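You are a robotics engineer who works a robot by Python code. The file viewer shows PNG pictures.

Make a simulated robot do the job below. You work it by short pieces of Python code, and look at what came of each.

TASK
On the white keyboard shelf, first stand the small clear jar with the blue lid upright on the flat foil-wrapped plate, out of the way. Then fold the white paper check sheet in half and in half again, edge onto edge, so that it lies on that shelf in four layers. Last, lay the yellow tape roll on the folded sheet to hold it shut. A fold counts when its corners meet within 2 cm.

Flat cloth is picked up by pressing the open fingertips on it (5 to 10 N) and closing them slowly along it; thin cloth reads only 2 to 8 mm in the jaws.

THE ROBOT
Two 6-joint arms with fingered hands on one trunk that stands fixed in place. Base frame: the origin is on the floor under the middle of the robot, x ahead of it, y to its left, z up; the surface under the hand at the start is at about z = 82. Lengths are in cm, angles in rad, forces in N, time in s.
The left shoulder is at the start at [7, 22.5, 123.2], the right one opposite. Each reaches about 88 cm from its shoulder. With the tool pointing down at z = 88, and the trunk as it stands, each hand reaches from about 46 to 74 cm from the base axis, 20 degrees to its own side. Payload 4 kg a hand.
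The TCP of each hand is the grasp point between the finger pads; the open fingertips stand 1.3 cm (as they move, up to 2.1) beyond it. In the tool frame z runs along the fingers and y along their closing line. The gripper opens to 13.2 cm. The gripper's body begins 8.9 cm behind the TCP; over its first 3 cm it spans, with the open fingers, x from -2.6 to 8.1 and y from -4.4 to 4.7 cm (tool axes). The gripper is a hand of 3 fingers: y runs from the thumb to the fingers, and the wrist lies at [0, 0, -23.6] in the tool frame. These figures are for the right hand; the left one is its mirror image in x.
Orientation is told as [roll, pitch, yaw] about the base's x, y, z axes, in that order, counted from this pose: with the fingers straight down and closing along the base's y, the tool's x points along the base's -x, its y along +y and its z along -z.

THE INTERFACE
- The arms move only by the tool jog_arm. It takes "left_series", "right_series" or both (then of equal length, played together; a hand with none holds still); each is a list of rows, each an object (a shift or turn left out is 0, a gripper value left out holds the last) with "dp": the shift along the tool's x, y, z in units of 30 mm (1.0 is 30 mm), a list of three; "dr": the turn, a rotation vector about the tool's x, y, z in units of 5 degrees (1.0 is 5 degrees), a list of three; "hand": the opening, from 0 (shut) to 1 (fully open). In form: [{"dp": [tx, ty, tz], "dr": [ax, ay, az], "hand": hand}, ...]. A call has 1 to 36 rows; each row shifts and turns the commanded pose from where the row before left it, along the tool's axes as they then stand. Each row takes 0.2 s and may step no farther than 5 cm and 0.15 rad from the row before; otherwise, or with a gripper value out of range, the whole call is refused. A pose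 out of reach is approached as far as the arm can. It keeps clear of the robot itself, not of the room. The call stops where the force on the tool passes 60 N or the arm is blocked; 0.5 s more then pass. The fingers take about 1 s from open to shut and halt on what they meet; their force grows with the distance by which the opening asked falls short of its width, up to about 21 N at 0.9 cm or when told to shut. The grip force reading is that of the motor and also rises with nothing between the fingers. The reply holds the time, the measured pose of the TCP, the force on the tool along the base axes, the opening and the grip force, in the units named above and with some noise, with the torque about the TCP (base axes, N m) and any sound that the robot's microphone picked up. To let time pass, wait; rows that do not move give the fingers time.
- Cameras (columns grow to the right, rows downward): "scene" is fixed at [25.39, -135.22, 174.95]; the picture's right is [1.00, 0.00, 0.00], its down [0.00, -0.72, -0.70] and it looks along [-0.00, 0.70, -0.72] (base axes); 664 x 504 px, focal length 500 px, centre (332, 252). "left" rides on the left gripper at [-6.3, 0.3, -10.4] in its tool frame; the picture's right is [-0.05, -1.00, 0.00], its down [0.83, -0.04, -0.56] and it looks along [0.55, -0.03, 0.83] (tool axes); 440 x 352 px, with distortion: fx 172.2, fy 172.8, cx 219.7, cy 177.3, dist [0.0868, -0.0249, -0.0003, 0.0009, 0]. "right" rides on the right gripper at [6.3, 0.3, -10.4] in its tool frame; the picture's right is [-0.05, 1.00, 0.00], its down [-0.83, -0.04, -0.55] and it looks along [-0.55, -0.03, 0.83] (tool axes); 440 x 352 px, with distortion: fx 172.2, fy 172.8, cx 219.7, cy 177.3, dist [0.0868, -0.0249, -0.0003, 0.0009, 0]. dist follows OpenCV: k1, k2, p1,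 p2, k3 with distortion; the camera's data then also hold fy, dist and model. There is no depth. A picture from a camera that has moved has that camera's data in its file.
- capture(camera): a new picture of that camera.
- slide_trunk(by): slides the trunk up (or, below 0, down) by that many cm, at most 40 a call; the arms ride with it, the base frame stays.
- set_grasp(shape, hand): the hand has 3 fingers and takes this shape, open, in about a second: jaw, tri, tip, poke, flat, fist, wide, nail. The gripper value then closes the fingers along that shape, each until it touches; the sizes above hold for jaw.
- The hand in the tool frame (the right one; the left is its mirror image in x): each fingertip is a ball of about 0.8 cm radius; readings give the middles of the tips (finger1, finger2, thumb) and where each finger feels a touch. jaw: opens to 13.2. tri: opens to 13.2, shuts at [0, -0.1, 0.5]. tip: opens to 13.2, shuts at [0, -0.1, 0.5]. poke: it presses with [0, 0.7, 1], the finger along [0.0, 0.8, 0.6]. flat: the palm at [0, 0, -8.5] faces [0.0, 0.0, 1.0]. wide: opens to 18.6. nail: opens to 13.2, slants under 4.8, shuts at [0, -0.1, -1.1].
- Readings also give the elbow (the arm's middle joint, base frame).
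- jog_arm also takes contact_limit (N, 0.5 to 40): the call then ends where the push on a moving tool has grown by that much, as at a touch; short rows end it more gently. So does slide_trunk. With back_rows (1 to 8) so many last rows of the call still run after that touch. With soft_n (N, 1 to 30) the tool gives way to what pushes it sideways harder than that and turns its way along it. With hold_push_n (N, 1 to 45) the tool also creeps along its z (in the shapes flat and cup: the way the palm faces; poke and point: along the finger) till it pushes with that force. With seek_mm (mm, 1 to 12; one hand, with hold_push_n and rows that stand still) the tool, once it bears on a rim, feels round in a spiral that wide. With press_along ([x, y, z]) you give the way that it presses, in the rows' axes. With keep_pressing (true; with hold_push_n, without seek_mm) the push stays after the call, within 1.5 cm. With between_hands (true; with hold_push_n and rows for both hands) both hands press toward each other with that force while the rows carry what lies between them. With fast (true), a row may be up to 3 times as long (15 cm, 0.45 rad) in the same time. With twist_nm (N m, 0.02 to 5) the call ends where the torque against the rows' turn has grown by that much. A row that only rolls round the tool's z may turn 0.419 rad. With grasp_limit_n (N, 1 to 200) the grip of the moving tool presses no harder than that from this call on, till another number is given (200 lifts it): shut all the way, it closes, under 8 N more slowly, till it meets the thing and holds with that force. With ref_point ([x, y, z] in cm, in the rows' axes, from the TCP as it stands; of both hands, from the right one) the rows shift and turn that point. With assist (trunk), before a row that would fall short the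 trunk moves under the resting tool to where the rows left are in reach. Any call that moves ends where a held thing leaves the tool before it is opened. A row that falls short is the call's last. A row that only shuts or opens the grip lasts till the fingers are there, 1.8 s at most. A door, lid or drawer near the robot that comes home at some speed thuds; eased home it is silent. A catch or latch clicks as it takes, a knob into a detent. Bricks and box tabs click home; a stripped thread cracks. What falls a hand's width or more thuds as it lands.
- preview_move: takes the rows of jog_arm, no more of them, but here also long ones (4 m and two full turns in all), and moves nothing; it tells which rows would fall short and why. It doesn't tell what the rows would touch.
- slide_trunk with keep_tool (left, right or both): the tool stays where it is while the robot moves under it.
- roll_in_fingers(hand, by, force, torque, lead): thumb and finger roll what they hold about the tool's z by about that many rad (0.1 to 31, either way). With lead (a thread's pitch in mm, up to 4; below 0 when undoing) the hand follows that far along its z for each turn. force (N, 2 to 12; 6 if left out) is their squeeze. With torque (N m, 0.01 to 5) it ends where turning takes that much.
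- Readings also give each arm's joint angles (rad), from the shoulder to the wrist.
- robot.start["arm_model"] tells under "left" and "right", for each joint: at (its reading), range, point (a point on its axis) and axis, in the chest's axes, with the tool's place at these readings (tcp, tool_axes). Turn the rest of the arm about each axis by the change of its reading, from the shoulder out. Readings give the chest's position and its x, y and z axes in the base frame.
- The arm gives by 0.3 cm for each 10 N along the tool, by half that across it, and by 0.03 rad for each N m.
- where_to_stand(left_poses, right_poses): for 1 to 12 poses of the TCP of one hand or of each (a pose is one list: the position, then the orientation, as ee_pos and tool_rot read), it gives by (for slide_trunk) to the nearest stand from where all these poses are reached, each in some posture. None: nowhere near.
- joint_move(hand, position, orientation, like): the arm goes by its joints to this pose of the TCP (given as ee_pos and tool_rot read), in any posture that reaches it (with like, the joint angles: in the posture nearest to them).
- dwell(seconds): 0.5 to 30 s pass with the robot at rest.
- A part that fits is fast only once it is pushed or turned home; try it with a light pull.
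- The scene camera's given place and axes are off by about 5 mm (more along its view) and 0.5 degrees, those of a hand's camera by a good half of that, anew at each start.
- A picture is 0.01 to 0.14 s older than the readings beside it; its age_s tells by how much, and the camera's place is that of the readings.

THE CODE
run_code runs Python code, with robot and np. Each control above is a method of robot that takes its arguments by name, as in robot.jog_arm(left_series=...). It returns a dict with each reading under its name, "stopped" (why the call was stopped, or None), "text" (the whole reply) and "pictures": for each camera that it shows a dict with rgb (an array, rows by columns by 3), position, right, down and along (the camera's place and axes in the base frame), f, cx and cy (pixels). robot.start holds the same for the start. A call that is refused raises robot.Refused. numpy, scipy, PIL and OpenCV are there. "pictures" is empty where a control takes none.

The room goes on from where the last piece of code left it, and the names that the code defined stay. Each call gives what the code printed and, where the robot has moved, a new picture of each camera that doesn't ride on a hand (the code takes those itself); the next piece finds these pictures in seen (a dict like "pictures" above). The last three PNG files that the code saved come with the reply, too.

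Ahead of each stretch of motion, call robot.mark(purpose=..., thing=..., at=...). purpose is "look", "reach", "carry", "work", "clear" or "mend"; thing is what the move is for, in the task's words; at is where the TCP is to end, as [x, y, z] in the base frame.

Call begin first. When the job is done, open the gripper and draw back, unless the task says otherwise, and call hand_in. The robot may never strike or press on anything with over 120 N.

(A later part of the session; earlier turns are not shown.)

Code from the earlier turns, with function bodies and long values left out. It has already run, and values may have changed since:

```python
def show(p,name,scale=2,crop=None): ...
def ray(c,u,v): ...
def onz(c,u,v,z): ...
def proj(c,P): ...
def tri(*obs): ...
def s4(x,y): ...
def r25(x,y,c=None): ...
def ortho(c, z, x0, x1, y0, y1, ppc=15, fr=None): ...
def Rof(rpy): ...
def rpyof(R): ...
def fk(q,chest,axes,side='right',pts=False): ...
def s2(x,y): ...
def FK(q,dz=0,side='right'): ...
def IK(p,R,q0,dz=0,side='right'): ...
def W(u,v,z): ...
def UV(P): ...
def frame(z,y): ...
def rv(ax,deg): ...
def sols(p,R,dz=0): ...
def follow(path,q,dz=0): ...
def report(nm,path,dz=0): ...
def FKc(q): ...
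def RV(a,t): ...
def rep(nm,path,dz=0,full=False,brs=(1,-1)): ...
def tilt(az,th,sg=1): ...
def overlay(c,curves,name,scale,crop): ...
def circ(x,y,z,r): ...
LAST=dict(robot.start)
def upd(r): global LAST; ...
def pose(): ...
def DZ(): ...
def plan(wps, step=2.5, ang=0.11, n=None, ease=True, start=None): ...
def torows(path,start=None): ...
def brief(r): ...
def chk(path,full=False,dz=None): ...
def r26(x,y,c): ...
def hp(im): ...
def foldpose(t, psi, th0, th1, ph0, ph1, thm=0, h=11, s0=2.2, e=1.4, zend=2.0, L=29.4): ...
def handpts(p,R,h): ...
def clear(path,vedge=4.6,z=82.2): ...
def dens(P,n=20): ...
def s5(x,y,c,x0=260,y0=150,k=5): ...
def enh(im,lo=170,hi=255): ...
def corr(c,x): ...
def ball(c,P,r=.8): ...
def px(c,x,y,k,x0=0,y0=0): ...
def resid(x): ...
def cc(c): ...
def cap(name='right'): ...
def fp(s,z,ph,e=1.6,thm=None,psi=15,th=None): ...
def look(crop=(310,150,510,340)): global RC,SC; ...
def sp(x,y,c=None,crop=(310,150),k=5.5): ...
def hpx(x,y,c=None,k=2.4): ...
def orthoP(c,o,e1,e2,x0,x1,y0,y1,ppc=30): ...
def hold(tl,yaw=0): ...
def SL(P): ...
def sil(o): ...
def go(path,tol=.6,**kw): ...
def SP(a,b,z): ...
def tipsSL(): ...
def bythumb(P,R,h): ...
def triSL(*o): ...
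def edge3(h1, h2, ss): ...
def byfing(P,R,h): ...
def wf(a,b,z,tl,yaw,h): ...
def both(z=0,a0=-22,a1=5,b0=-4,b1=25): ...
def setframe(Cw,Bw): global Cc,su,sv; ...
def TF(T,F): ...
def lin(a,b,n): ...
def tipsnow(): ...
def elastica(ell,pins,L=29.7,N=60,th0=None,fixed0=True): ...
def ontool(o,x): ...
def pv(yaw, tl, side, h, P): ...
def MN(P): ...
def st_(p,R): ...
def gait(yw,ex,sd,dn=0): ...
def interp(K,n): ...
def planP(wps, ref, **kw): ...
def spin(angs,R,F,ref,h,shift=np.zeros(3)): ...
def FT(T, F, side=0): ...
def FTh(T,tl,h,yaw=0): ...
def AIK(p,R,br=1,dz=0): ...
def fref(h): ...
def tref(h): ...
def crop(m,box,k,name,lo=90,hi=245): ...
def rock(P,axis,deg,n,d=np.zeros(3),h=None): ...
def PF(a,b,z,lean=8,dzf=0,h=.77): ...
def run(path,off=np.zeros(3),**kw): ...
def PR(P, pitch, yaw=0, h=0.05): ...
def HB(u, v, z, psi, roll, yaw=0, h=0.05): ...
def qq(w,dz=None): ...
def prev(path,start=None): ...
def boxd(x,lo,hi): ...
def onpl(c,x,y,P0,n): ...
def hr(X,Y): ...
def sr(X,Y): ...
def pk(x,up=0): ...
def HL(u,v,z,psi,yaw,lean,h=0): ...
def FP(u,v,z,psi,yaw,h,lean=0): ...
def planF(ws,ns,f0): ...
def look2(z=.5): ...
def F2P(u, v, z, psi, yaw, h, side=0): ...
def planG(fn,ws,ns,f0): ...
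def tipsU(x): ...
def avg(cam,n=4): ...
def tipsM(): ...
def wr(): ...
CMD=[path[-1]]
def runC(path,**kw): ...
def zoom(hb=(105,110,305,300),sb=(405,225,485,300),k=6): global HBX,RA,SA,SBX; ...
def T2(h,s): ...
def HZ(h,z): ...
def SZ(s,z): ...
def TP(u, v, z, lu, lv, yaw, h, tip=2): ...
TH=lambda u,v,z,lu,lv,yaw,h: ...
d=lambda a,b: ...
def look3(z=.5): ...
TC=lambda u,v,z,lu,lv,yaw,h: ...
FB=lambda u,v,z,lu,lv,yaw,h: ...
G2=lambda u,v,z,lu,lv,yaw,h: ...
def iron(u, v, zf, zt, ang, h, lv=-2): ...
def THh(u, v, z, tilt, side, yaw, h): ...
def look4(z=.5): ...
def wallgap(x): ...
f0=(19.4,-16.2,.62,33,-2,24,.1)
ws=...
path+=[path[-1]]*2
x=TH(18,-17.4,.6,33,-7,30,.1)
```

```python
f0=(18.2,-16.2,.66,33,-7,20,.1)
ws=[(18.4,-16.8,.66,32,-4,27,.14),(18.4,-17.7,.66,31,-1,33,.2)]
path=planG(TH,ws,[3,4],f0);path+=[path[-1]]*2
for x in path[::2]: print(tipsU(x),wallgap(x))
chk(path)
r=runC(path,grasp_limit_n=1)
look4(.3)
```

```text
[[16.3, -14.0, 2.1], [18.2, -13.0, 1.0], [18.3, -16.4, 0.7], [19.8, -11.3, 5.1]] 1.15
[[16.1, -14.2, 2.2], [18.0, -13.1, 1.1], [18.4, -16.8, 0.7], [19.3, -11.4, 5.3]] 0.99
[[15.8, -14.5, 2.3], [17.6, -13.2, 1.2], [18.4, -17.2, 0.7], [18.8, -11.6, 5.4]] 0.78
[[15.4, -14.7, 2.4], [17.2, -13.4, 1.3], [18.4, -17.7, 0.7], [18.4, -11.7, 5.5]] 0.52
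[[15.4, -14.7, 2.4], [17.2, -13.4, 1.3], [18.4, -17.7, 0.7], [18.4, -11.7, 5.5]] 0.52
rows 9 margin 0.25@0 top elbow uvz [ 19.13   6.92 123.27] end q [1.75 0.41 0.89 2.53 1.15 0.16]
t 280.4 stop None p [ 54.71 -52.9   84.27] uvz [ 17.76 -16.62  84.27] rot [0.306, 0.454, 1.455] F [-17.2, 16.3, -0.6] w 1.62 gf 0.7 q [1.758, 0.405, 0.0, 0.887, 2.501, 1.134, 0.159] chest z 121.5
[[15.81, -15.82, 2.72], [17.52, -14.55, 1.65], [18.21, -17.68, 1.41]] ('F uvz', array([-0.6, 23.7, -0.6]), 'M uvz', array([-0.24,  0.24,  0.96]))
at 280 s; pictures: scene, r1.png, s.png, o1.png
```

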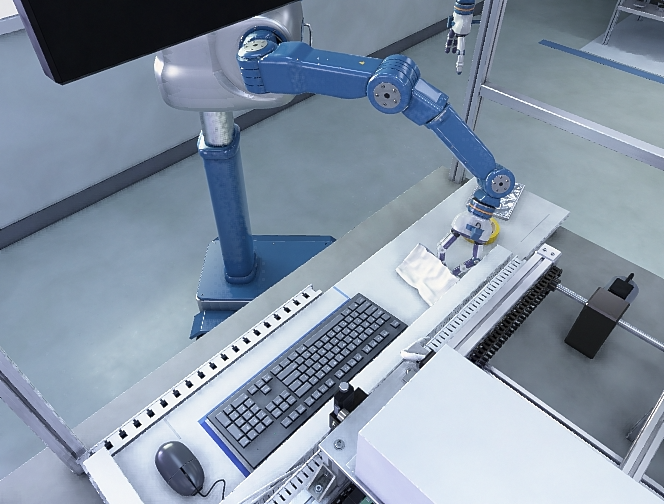

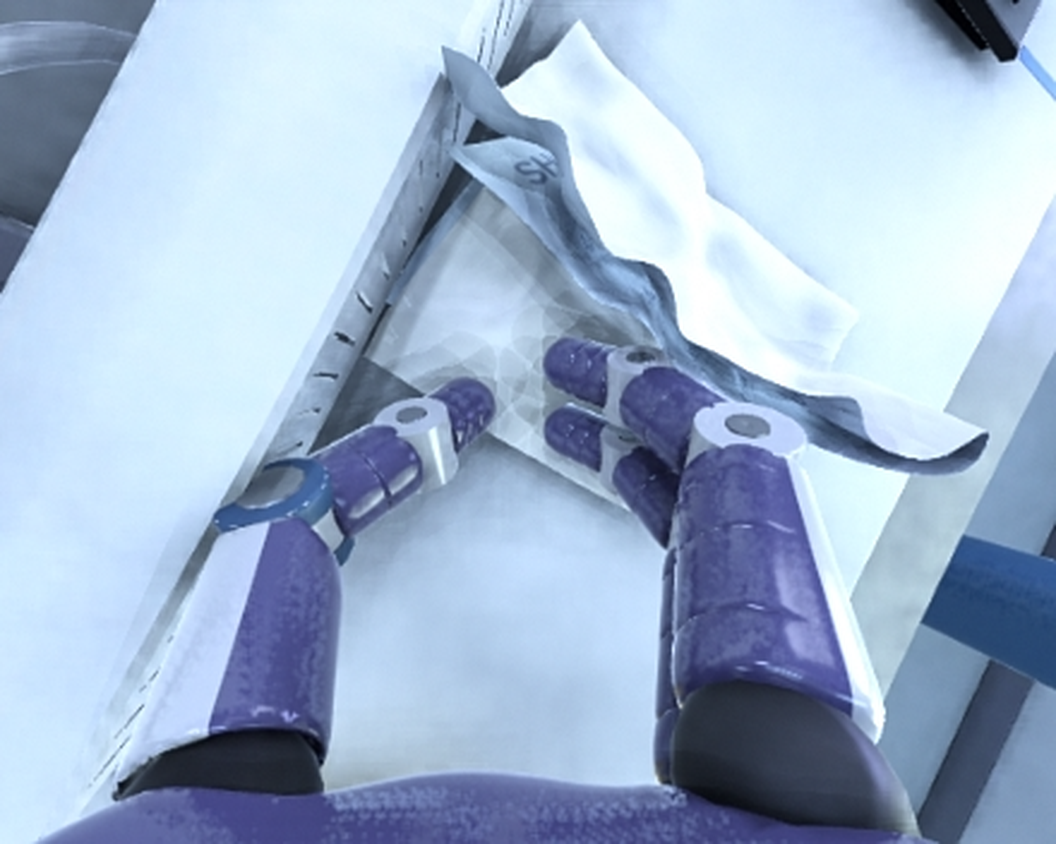

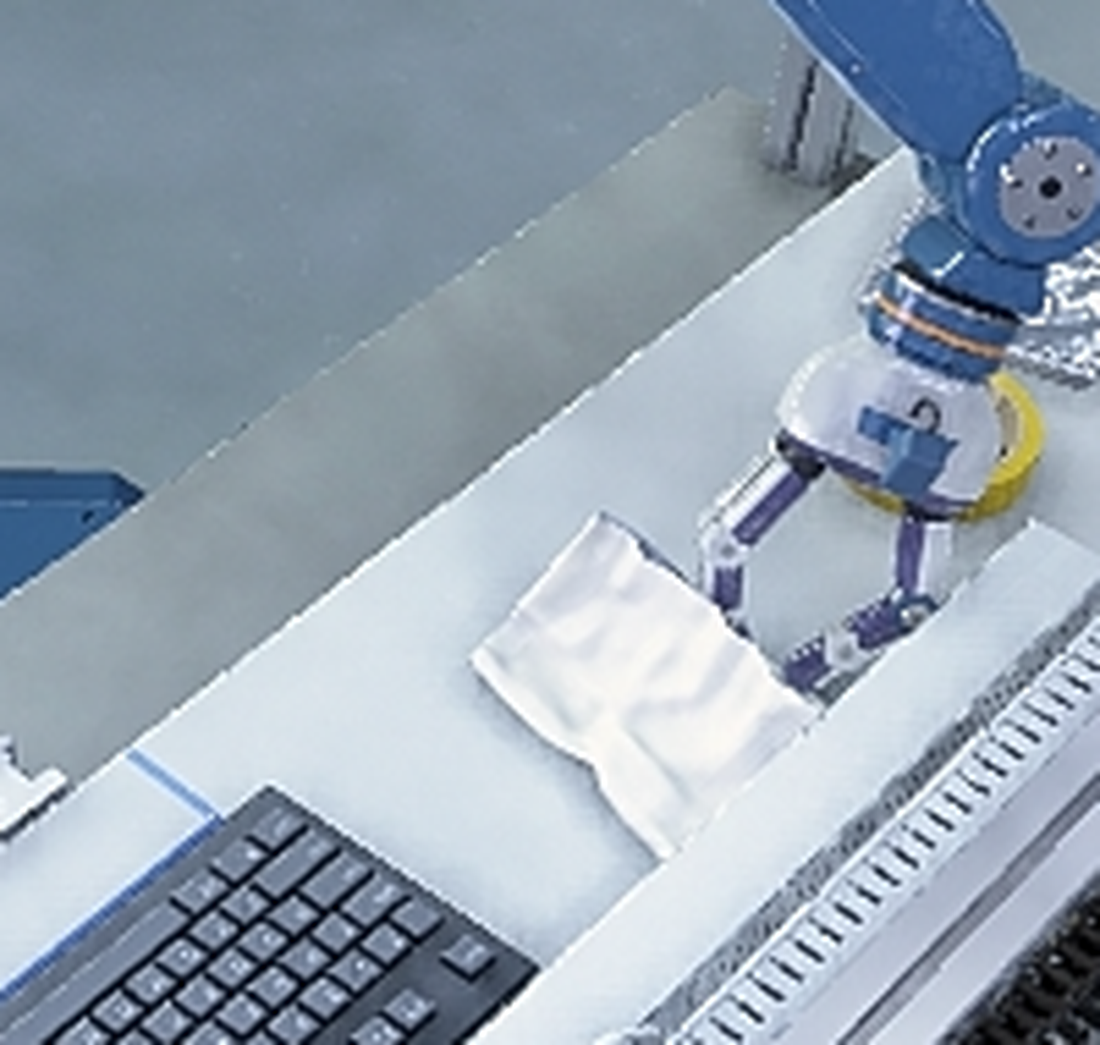

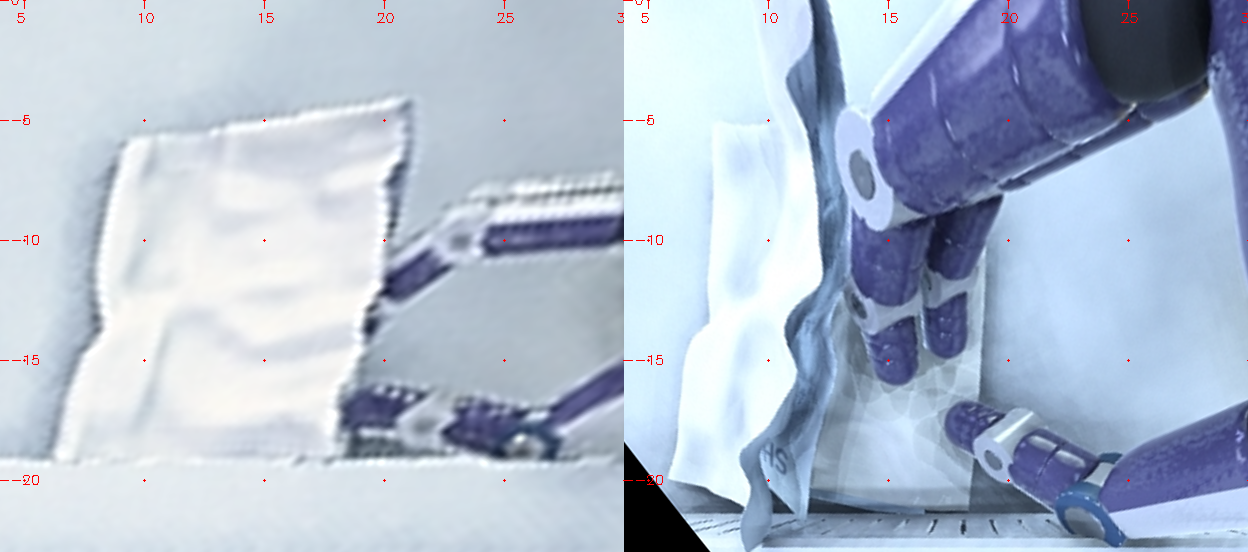

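```python
print('model gap at the measured pose',wallgap((*pose(),1.62/13.2)))
f0=(18.4,-17.7,.66,31,-1,33,.2)
ws=[(18.4,-17.0,1.4,31,-1,33,.2),(18.4,-16.0,1.7,31,-1,33,.2)]
path=planG(TH,ws,[2,2],f0);path+=[path[-1]]*2
print([wallgap(x) for x in path])
robot.mark(purpose='mend',thing='white paper check sheet',at=path[-1][0].round(1).tolist())
r=runC(path,grasp_limit_n=1)
look4(.3)
```

```text
model gap at the measured pose 0.12
[0.83, 1.22, 1.68, 2.22, 2.22, 2.22]
t 281.7 stop None p [ 52.77 -51.46  84.68] uvz [ 17.4  -14.23  84.68] rot [0.334, 0.44, 1.44] F [-1.0, -0.2, 0.1] w 1.25 gf 0.6 q [1.838, 0.414, 0.0, 1.035, 2.473, 1.119, 0.227] chest z 121.55
[[15.6, -13.81, 2.96], [17.41, -12.61, 1.96], [18.0, -15.63, 1.7]] ('F uvz', array([-0.8,  0.6,  0.1]), 'M uvz', array([ 0.04, -0.02,  0.  ]))
at 282 s; pictures: scene, r1.png, s.png, o1.png
```

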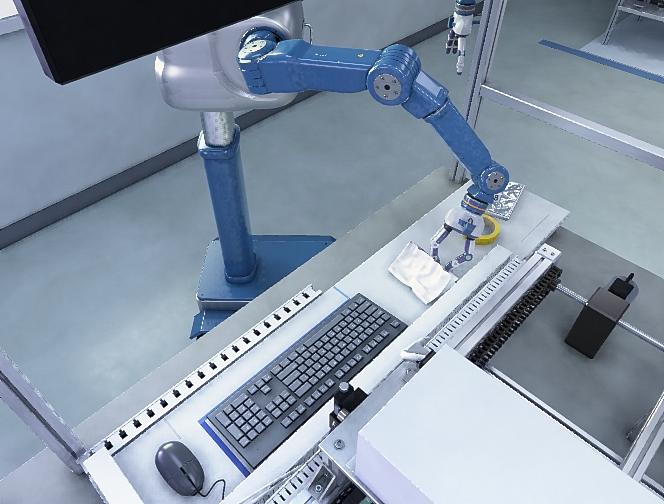

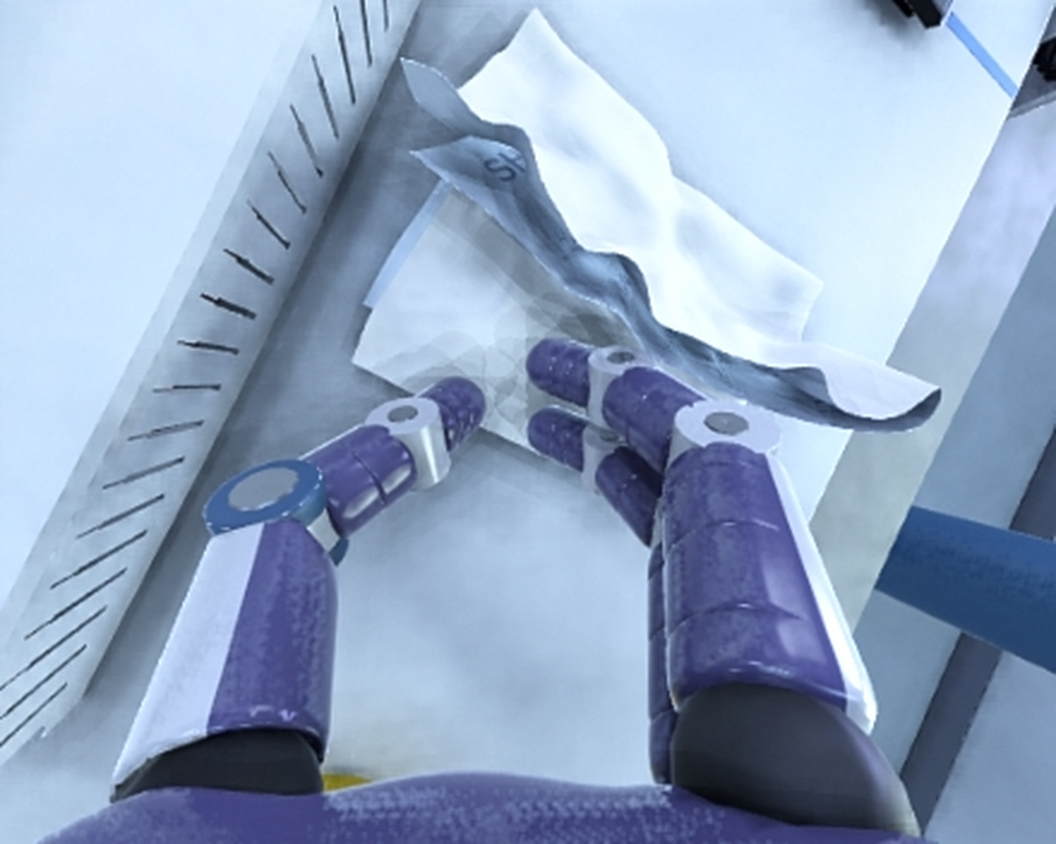

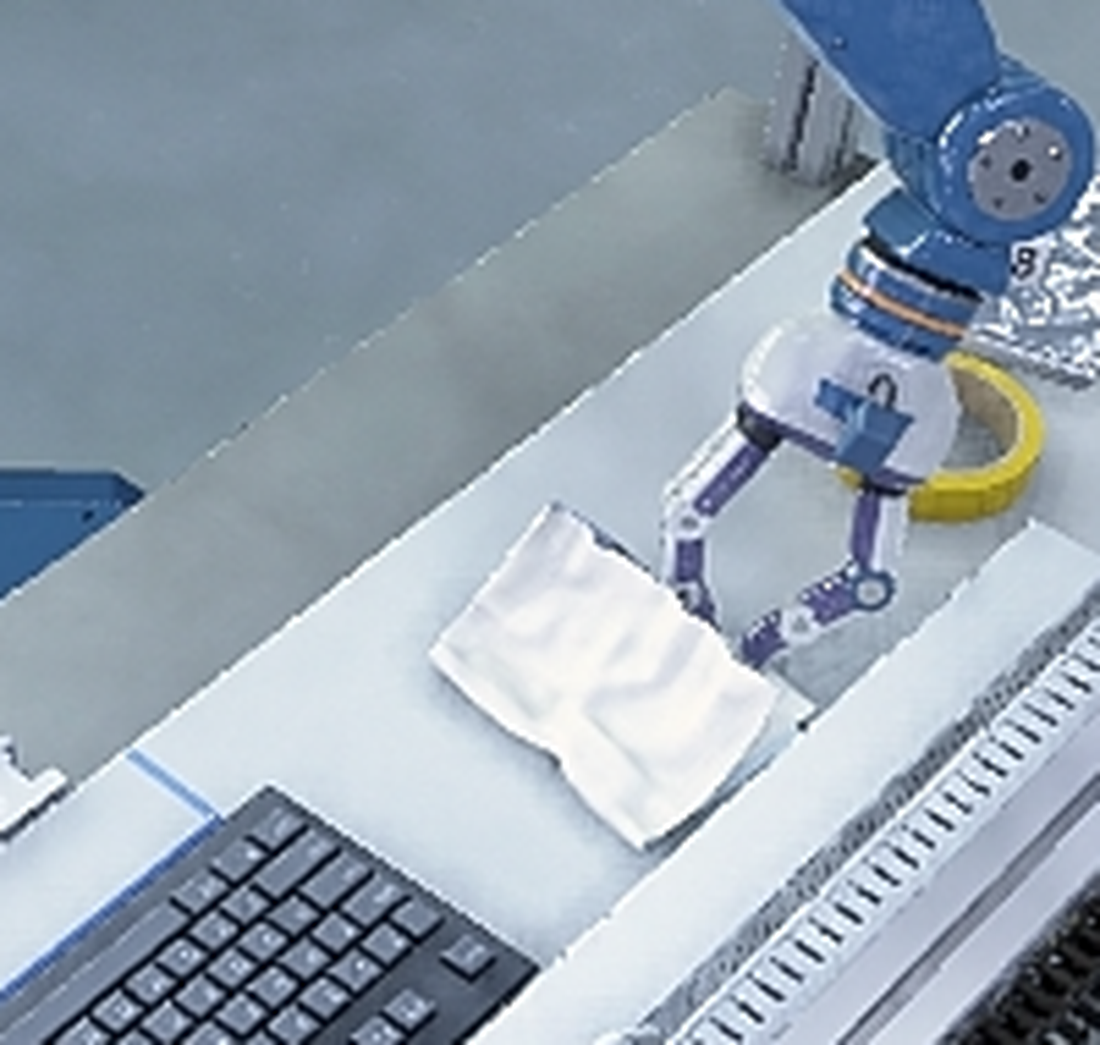

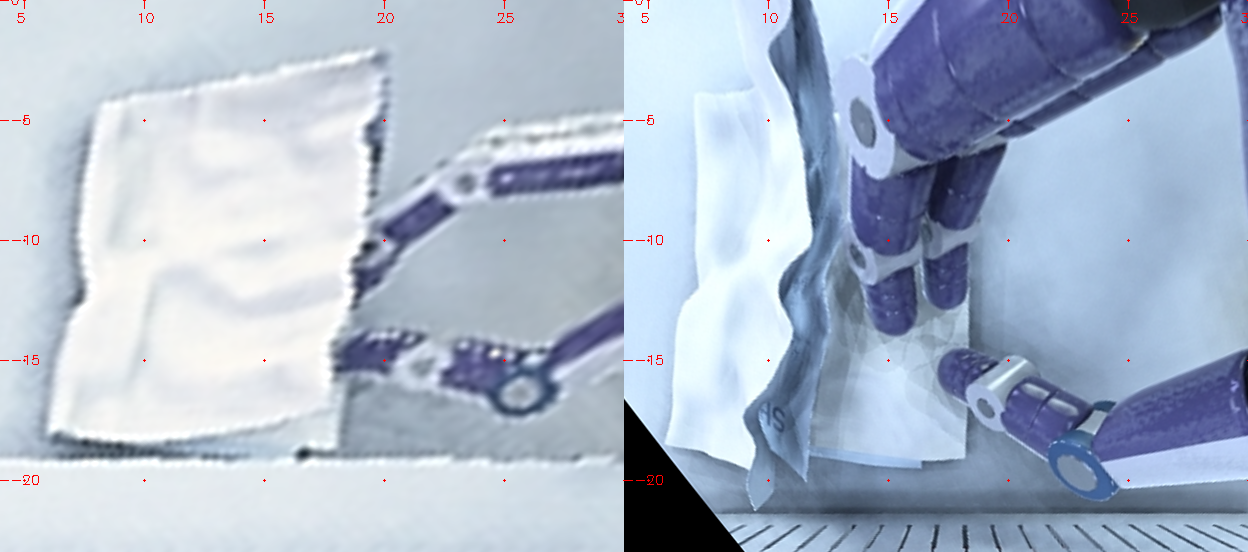

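```python
t=tipsU((*CMD[0][:2],.1))[2];print(t)
f0=(t[0],t[1],t[2],31,-1,33,.1)
ws=[(t[0]+.2,t[1],3.3,32,-2,30,.1),(17.45,-14.2,3.4,33,-3,26,.1),(17.4,-14.2,2.0,33,-4,26,.1),(17.4,-14.2,.66,33,-4,26,.1)]
path=planG(TH,ws,[3,3,3,4],f0);path+=[path[-1]]
for x in path[1::3]: print(tipsU(x),wallgap(x))
chk(path)
robot.mark(purpose='mend',thing='white paper check sheet',at=path[-1][0].round(1).tolist())
r=runC(path,grasp_limit_n=1)
look4(.3)
```

```text
[18.1, -15.4, 1.9]
[[16.0, -13.4, 4.4], [17.8, -12.2, 3.3], [18.3, -15.4, 3.1], [19.0, -10.3, 7.5]] 2.49
[[15.6, -12.4, 4.7], [17.4, -11.3, 3.6], [17.7, -14.5, 3.4], [18.8, -9.4, 7.7]] 3.25
[[15.4, -12.0, 3.9], [17.2, -10.9, 2.8], [17.4, -14.2, 2.5], [18.6, -9.1, 6.9]] 3.48
[[15.4, -12.0, 2.6], [17.2, -10.9, 1.5], [17.4, -14.2, 1.3], [18.6, -9.1, 5.7]] 3.47
[[15.4, -12.0, 2.0], [17.2, -10.9, 0.9], [17.4, -14.2, 0.7], [18.6, -9.1, 5.1]] 3.47
rows 14 margin 0.35@12 top elbow uvz [ 18.66   7.22 127.09] end q [1.79 0.4  1.   2.51 1.16 0.33]
t 285.0 stop None p [ 51.66 -50.94  83.95] uvz [ 16.98 -13.08  83.95] rot [0.344, 0.487, 1.328] F [-0.3, -1.3, 3.7] w 1.33 gf 0.1 q [1.792, 0.4, 0.0, 1.0, 2.501, 1.169, 0.33] chest z 121.56
[[15.33, -12.3, 2.39], [17.11, -11.13, 1.32], [17.27, -14.34, 1.05]] ('F uvz', array([-1.1, -0.7,  3.7]), 'M uvz', array([-0.11,  0.04, -0.01]))
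at 285 s; pictures: scene, r1.png, s.png, o1.png
```

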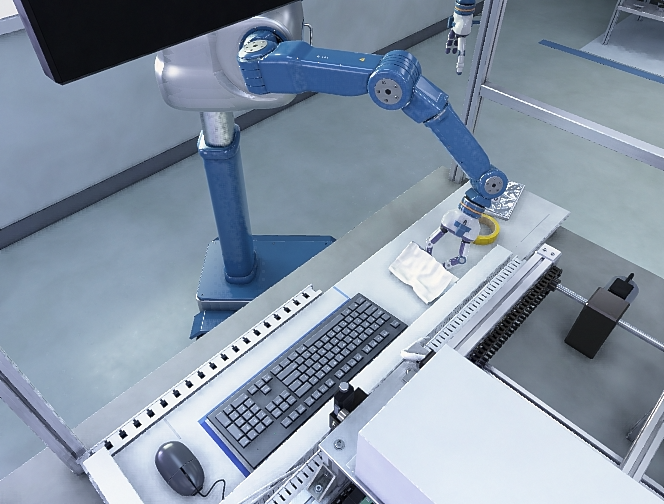

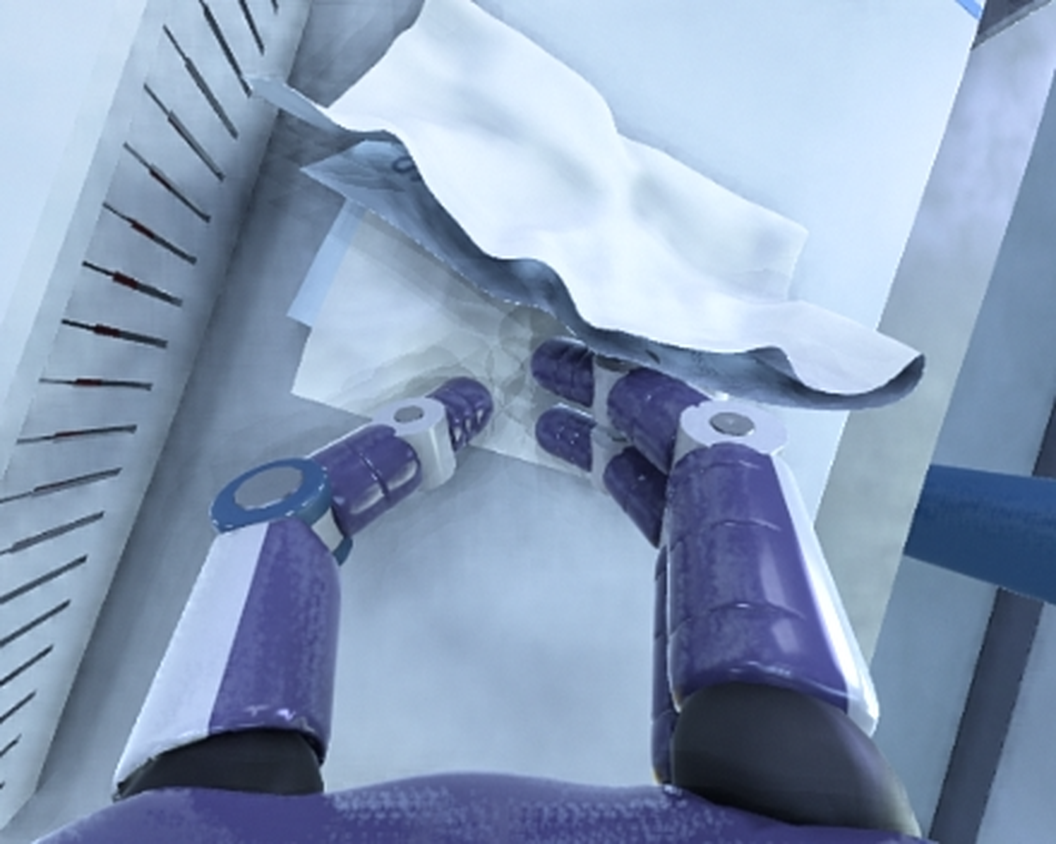

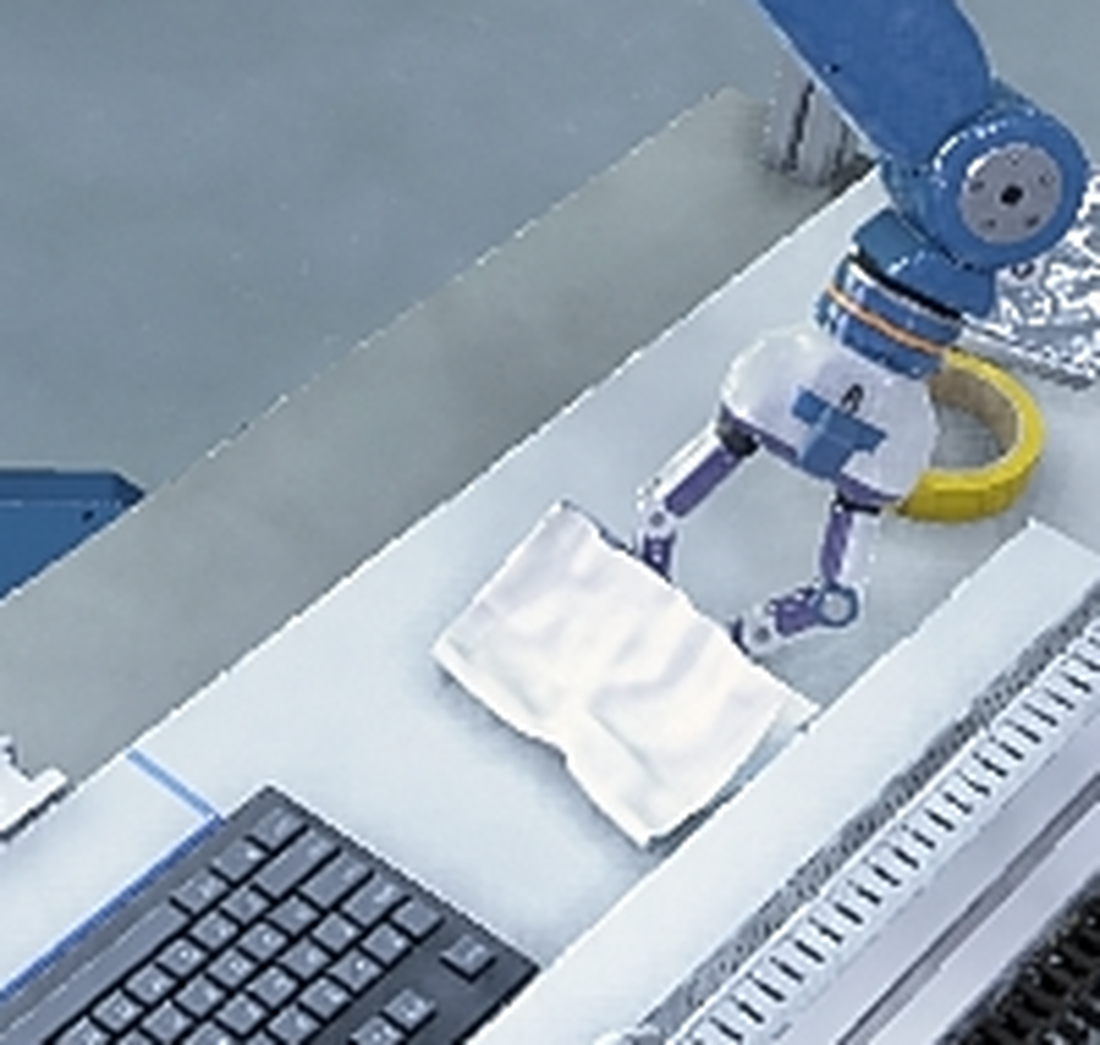

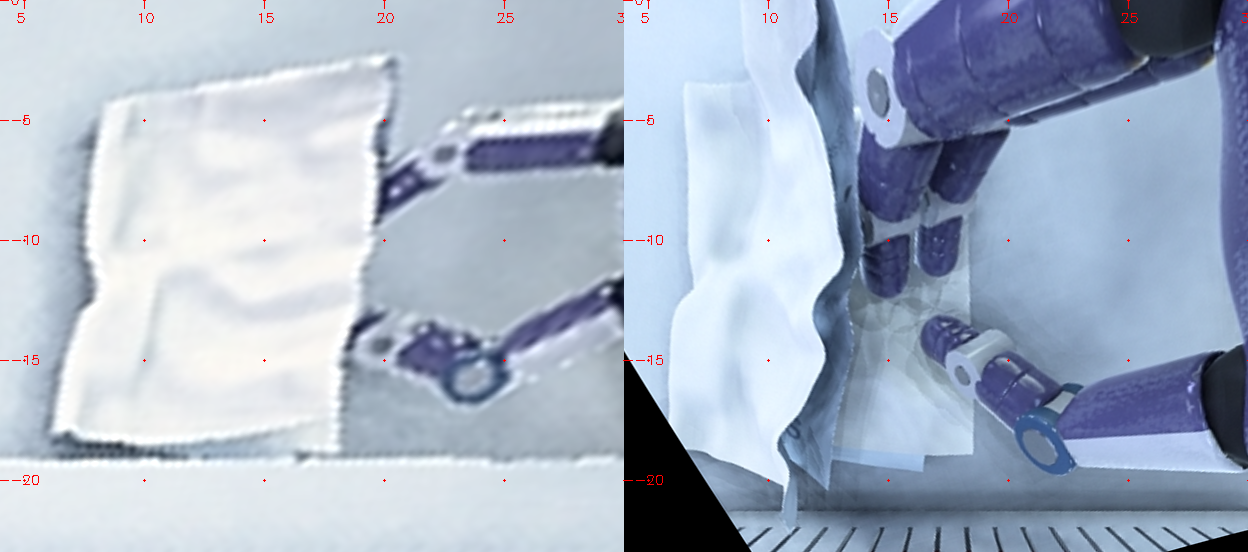

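```python
f0=(17.4,-14.2,.66,33,-4,26,.1)
ws=[(19.0,-15.0,.62,33,-3,26,.1),(19.4,-15.8,.62,33,-3,26,.1),(19.3,-16.7,.62,33,-3,26,.1)]
path=planG(TH,ws,[4,3,3],f0);path+=[path[-1]]*2
for x in path[1::3]: print(tipsU(x),wallgap(x))
chk(path)
r=runC(path,grasp_limit_n=1,contact_limit=6)
look4(.3)
```

```text
[[16.3, -12.4, 2.0], [18.2, -11.3, 0.9], [18.4, -14.6, 0.6], [19.6, -9.4, 5.0]] 3.14
[[17.1, -13.1, 2.0], [19.0, -12.0, 0.8], [19.2, -15.2, 0.6], [20.4, -10.1, 4.9]] 2.48
[[17.3, -13.9, 2.0], [19.2, -12.8, 0.8], [19.4, -16.1, 0.6], [20.6, -10.9, 4.9]] 1.64
[[17.2, -14.5, 2.0], [19.1, -13.4, 0.8], [19.3, -16.7, 0.6], [20.5, -11.6, 4.9]] 1.03
rows 12 margin 0.28@9 top elbow uvz [ 19.63   7.2  124.19] end q [1.68 0.36 0.77 2.58 1.25 0.25]
t 287.7 stop stopped in row 11 (right hand): the force on the tool changed by as much as was asked; the commanded pose now lies on the row's line, as far along as the tool got p [ 54.86 -51.01  84.06] uvz [ 19.2  -15.39  84.06] rot [0.314, 0.499, 1.314] F [-1.0, 0.4, 5.3] w 1.38 gf 0.1 q [1.691, 0.358, 0.0, 0.777, 2.573, 1.253, 0.269] chest z 121.48
[[17.54, -14.6, 2.47], [19.32, -13.45, 1.38], [19.61, -17.11, 1.01]] ('F uvz', array([-0.4,  1. ,  5.3]), 'M uvz', array([-0.06,  0.01, -0.02]))
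at 288 s; pictures: scene, r1.png, s.png, o1.png
```

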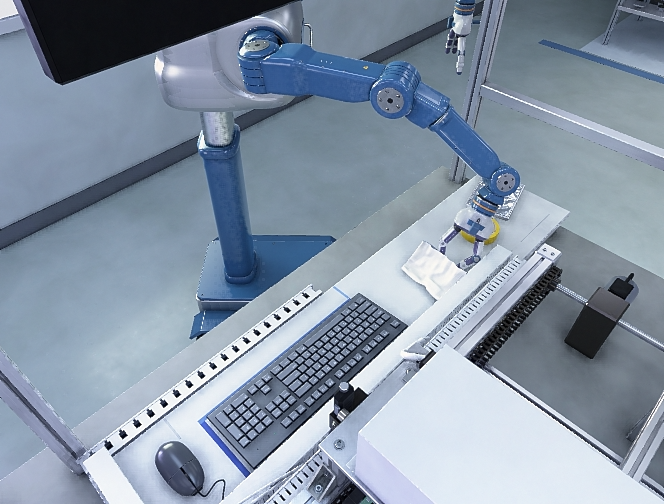

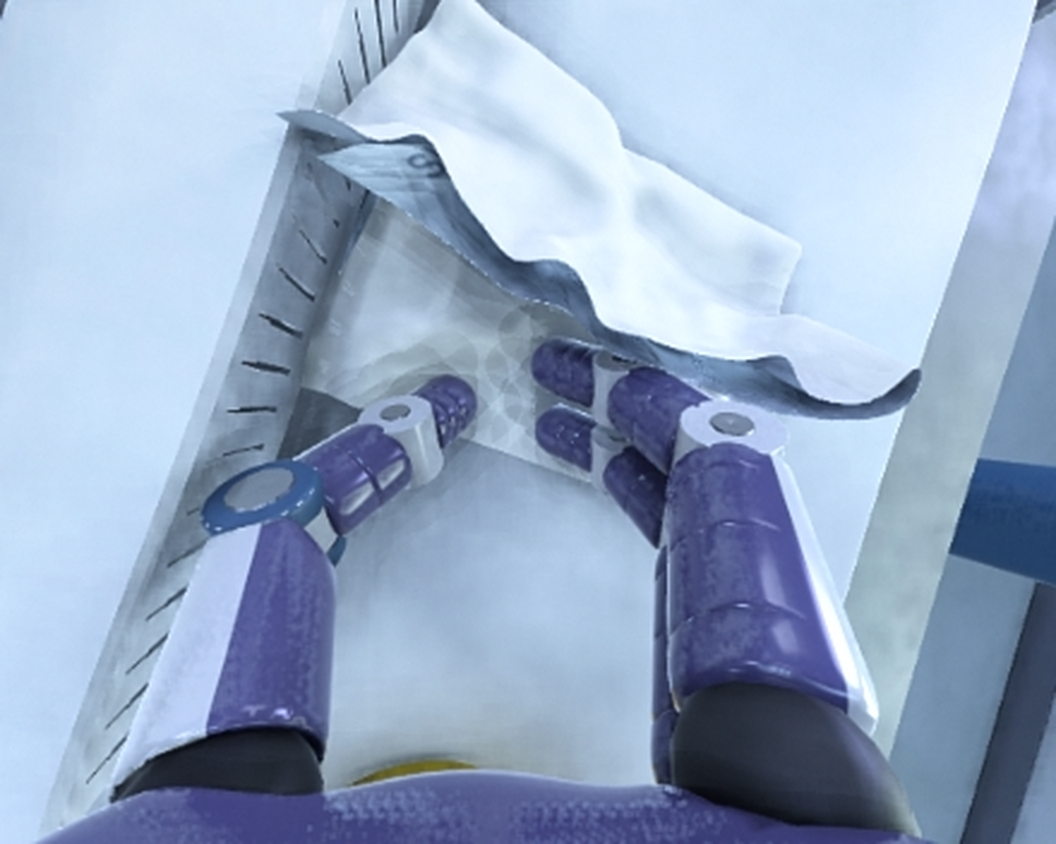

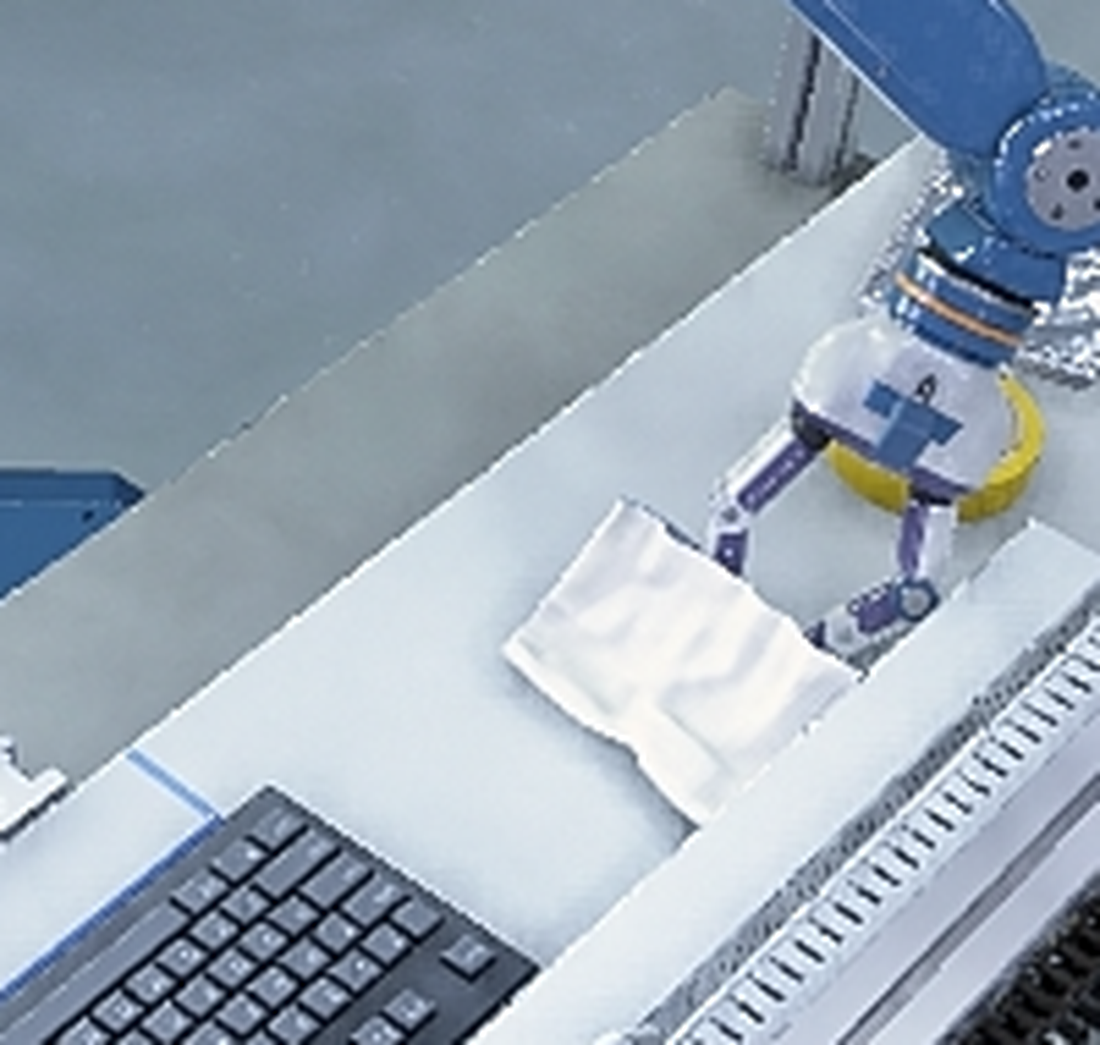

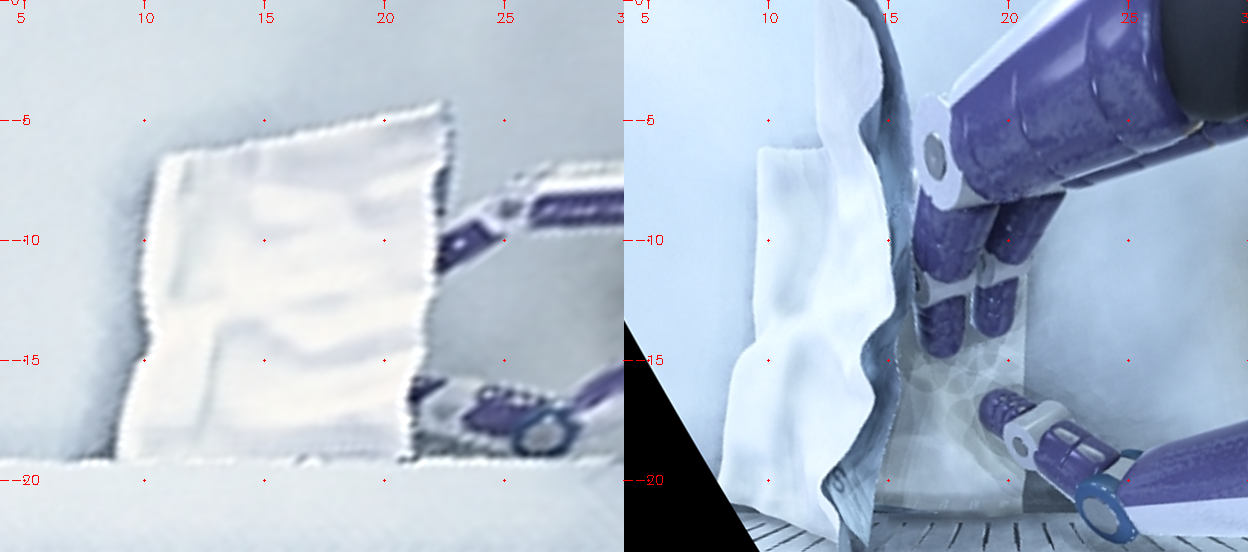

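```python
RA=avg('right',6)
crop(RA['m'],(105,55,255,205),7,'c1.png',60,230)
print(LAST['right_fingertips'],wallgap((*pose(),.1+.05)))
```

```text
[[1.17, 1.45, 0.47], [-1.21, 1.55, 0.45], [0.02, -1.93, 0.46]] 0.8
at 288 s; pictures: c1.png
```

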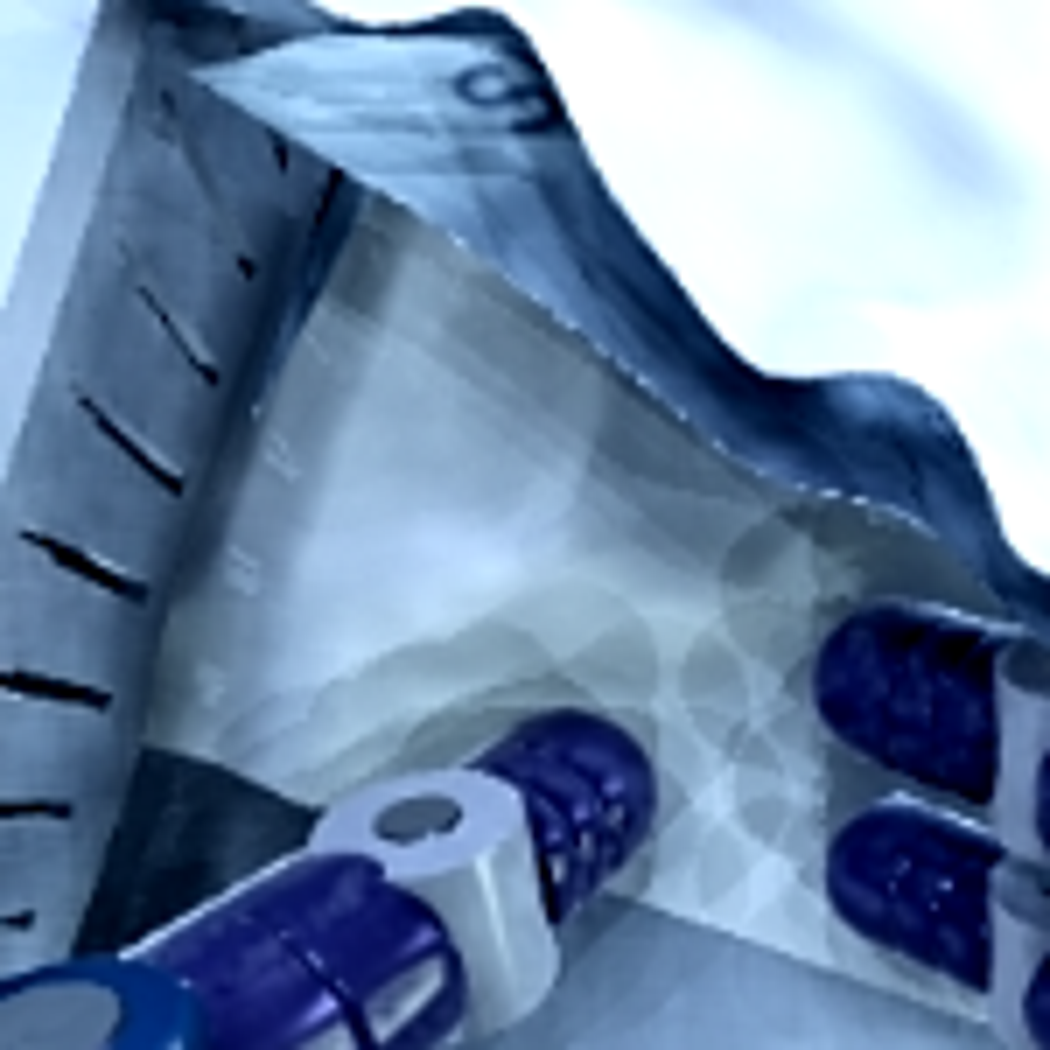

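```python
from scipy.optimize import least_squares
def TT(t,f,lu):
    # thumb centre t, finger2 centre f (uvz), lean lu -> pose
    def res(x):
        p,R,h=TH(*t,lu,x[0],x[1],x[2]);return UV(p+R@np.array([-1.22,h*6.6+.8,.52]))-[0,0,82.15]-np.array(f)
    def UVx(P): return P
    s=least_squares(lambda x:(lambda p,R,h:(p+R@np.array([-1.22,h*6.6+.8,.52]))-W(f[0],f[1],82.15+f[2]))(*TH(*t,lu,x[0],x[1],x[2])),[0,20,.3])
    return TH(*t,lu,*s.x),s.x
f0=(19.3,-16.7,.62,33,-3,26,.1)
path=planG(TH,[(19.3,-16.7,1.1,33,-3,26,.1),(19.3,-16.7,1.1,33,-3,26,.1),(19.3,-16.7,.55,33,-3,26,.1)],[2,1,2],f0)
xs=[TT((19.3,-16.7,.5),(18.9,-13.48,.75),33),TT((19.3,-16.7,.42),(18.85,-13.49,.5),33)]
for x,s in xs: print(s.round(3));path.append((x[0],x[1],.1))
N=9
for i in range(1,N+1):
    t=i/N;x,s=TT((19.3,-16.7+.6*min(1,max(0,(i-1)/4)),.42-.3*t),(18.85+.5*t,-13.49+6.3*t,.5-.45*t),33);path.append(x);print(s.round(2),wallgap(x),end=' | ')
path+=[path[-1]]*2
chk(path)
robot.mark(purpose='work',thing='white paper check sheet',at=path[-1][0].round(1).tolist())
r=runC(path[:12],grasp_limit_n=1);rest=path[12:]
look4(.3)
```

```text
[-1.73 29.88  0.1 ]
[ 1.47 29.99  0.1 ]
[ 0.96 23.69  0.15] 1.35 | [ 0.62 19.97  0.2 ] 1.55 | [ 0.35 17.07  0.24] 1.78 | [ 0.14 14.75  0.28] 2.02 | [-0.03 12.84  0.32] 2.27 | [-0.18 11.    0.38] 2.4 | [-0.29  9.51  0.43] 2.55 | [-0.39  8.27  0.48] 2.7 | [-0.47  7.22  0.54] 2.8 | rows 18 margin 0.28@4 top elbow uvz [ 20.69   7.79 125.24] end q [1.82 0.35 1.09 2.47 1.09 0.77]
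t 290.6 stop None p [ 53.42 -49.34  83.92] uvz [ 19.36 -13.19  83.92] rot [0.121, 0.566, 1.036] F [-1.5, -0.4, 9.4] w 4.99 gf 0.1 q [1.801, 0.351, 0.0, 1.03, 2.468, 1.114, 0.654] chest z 121.56
[[17.56, -10.63, 2.32], [19.38, -9.6, 0.91], [19.81, -16.6, 1.09]] ('F uvz', array([-1.3,  0.8,  9.4]), 'M uvz', array([-0.3 , -0.02, -0.04]))
at 291 s; pictures: scene, r1.png, s.png, o1.png
```

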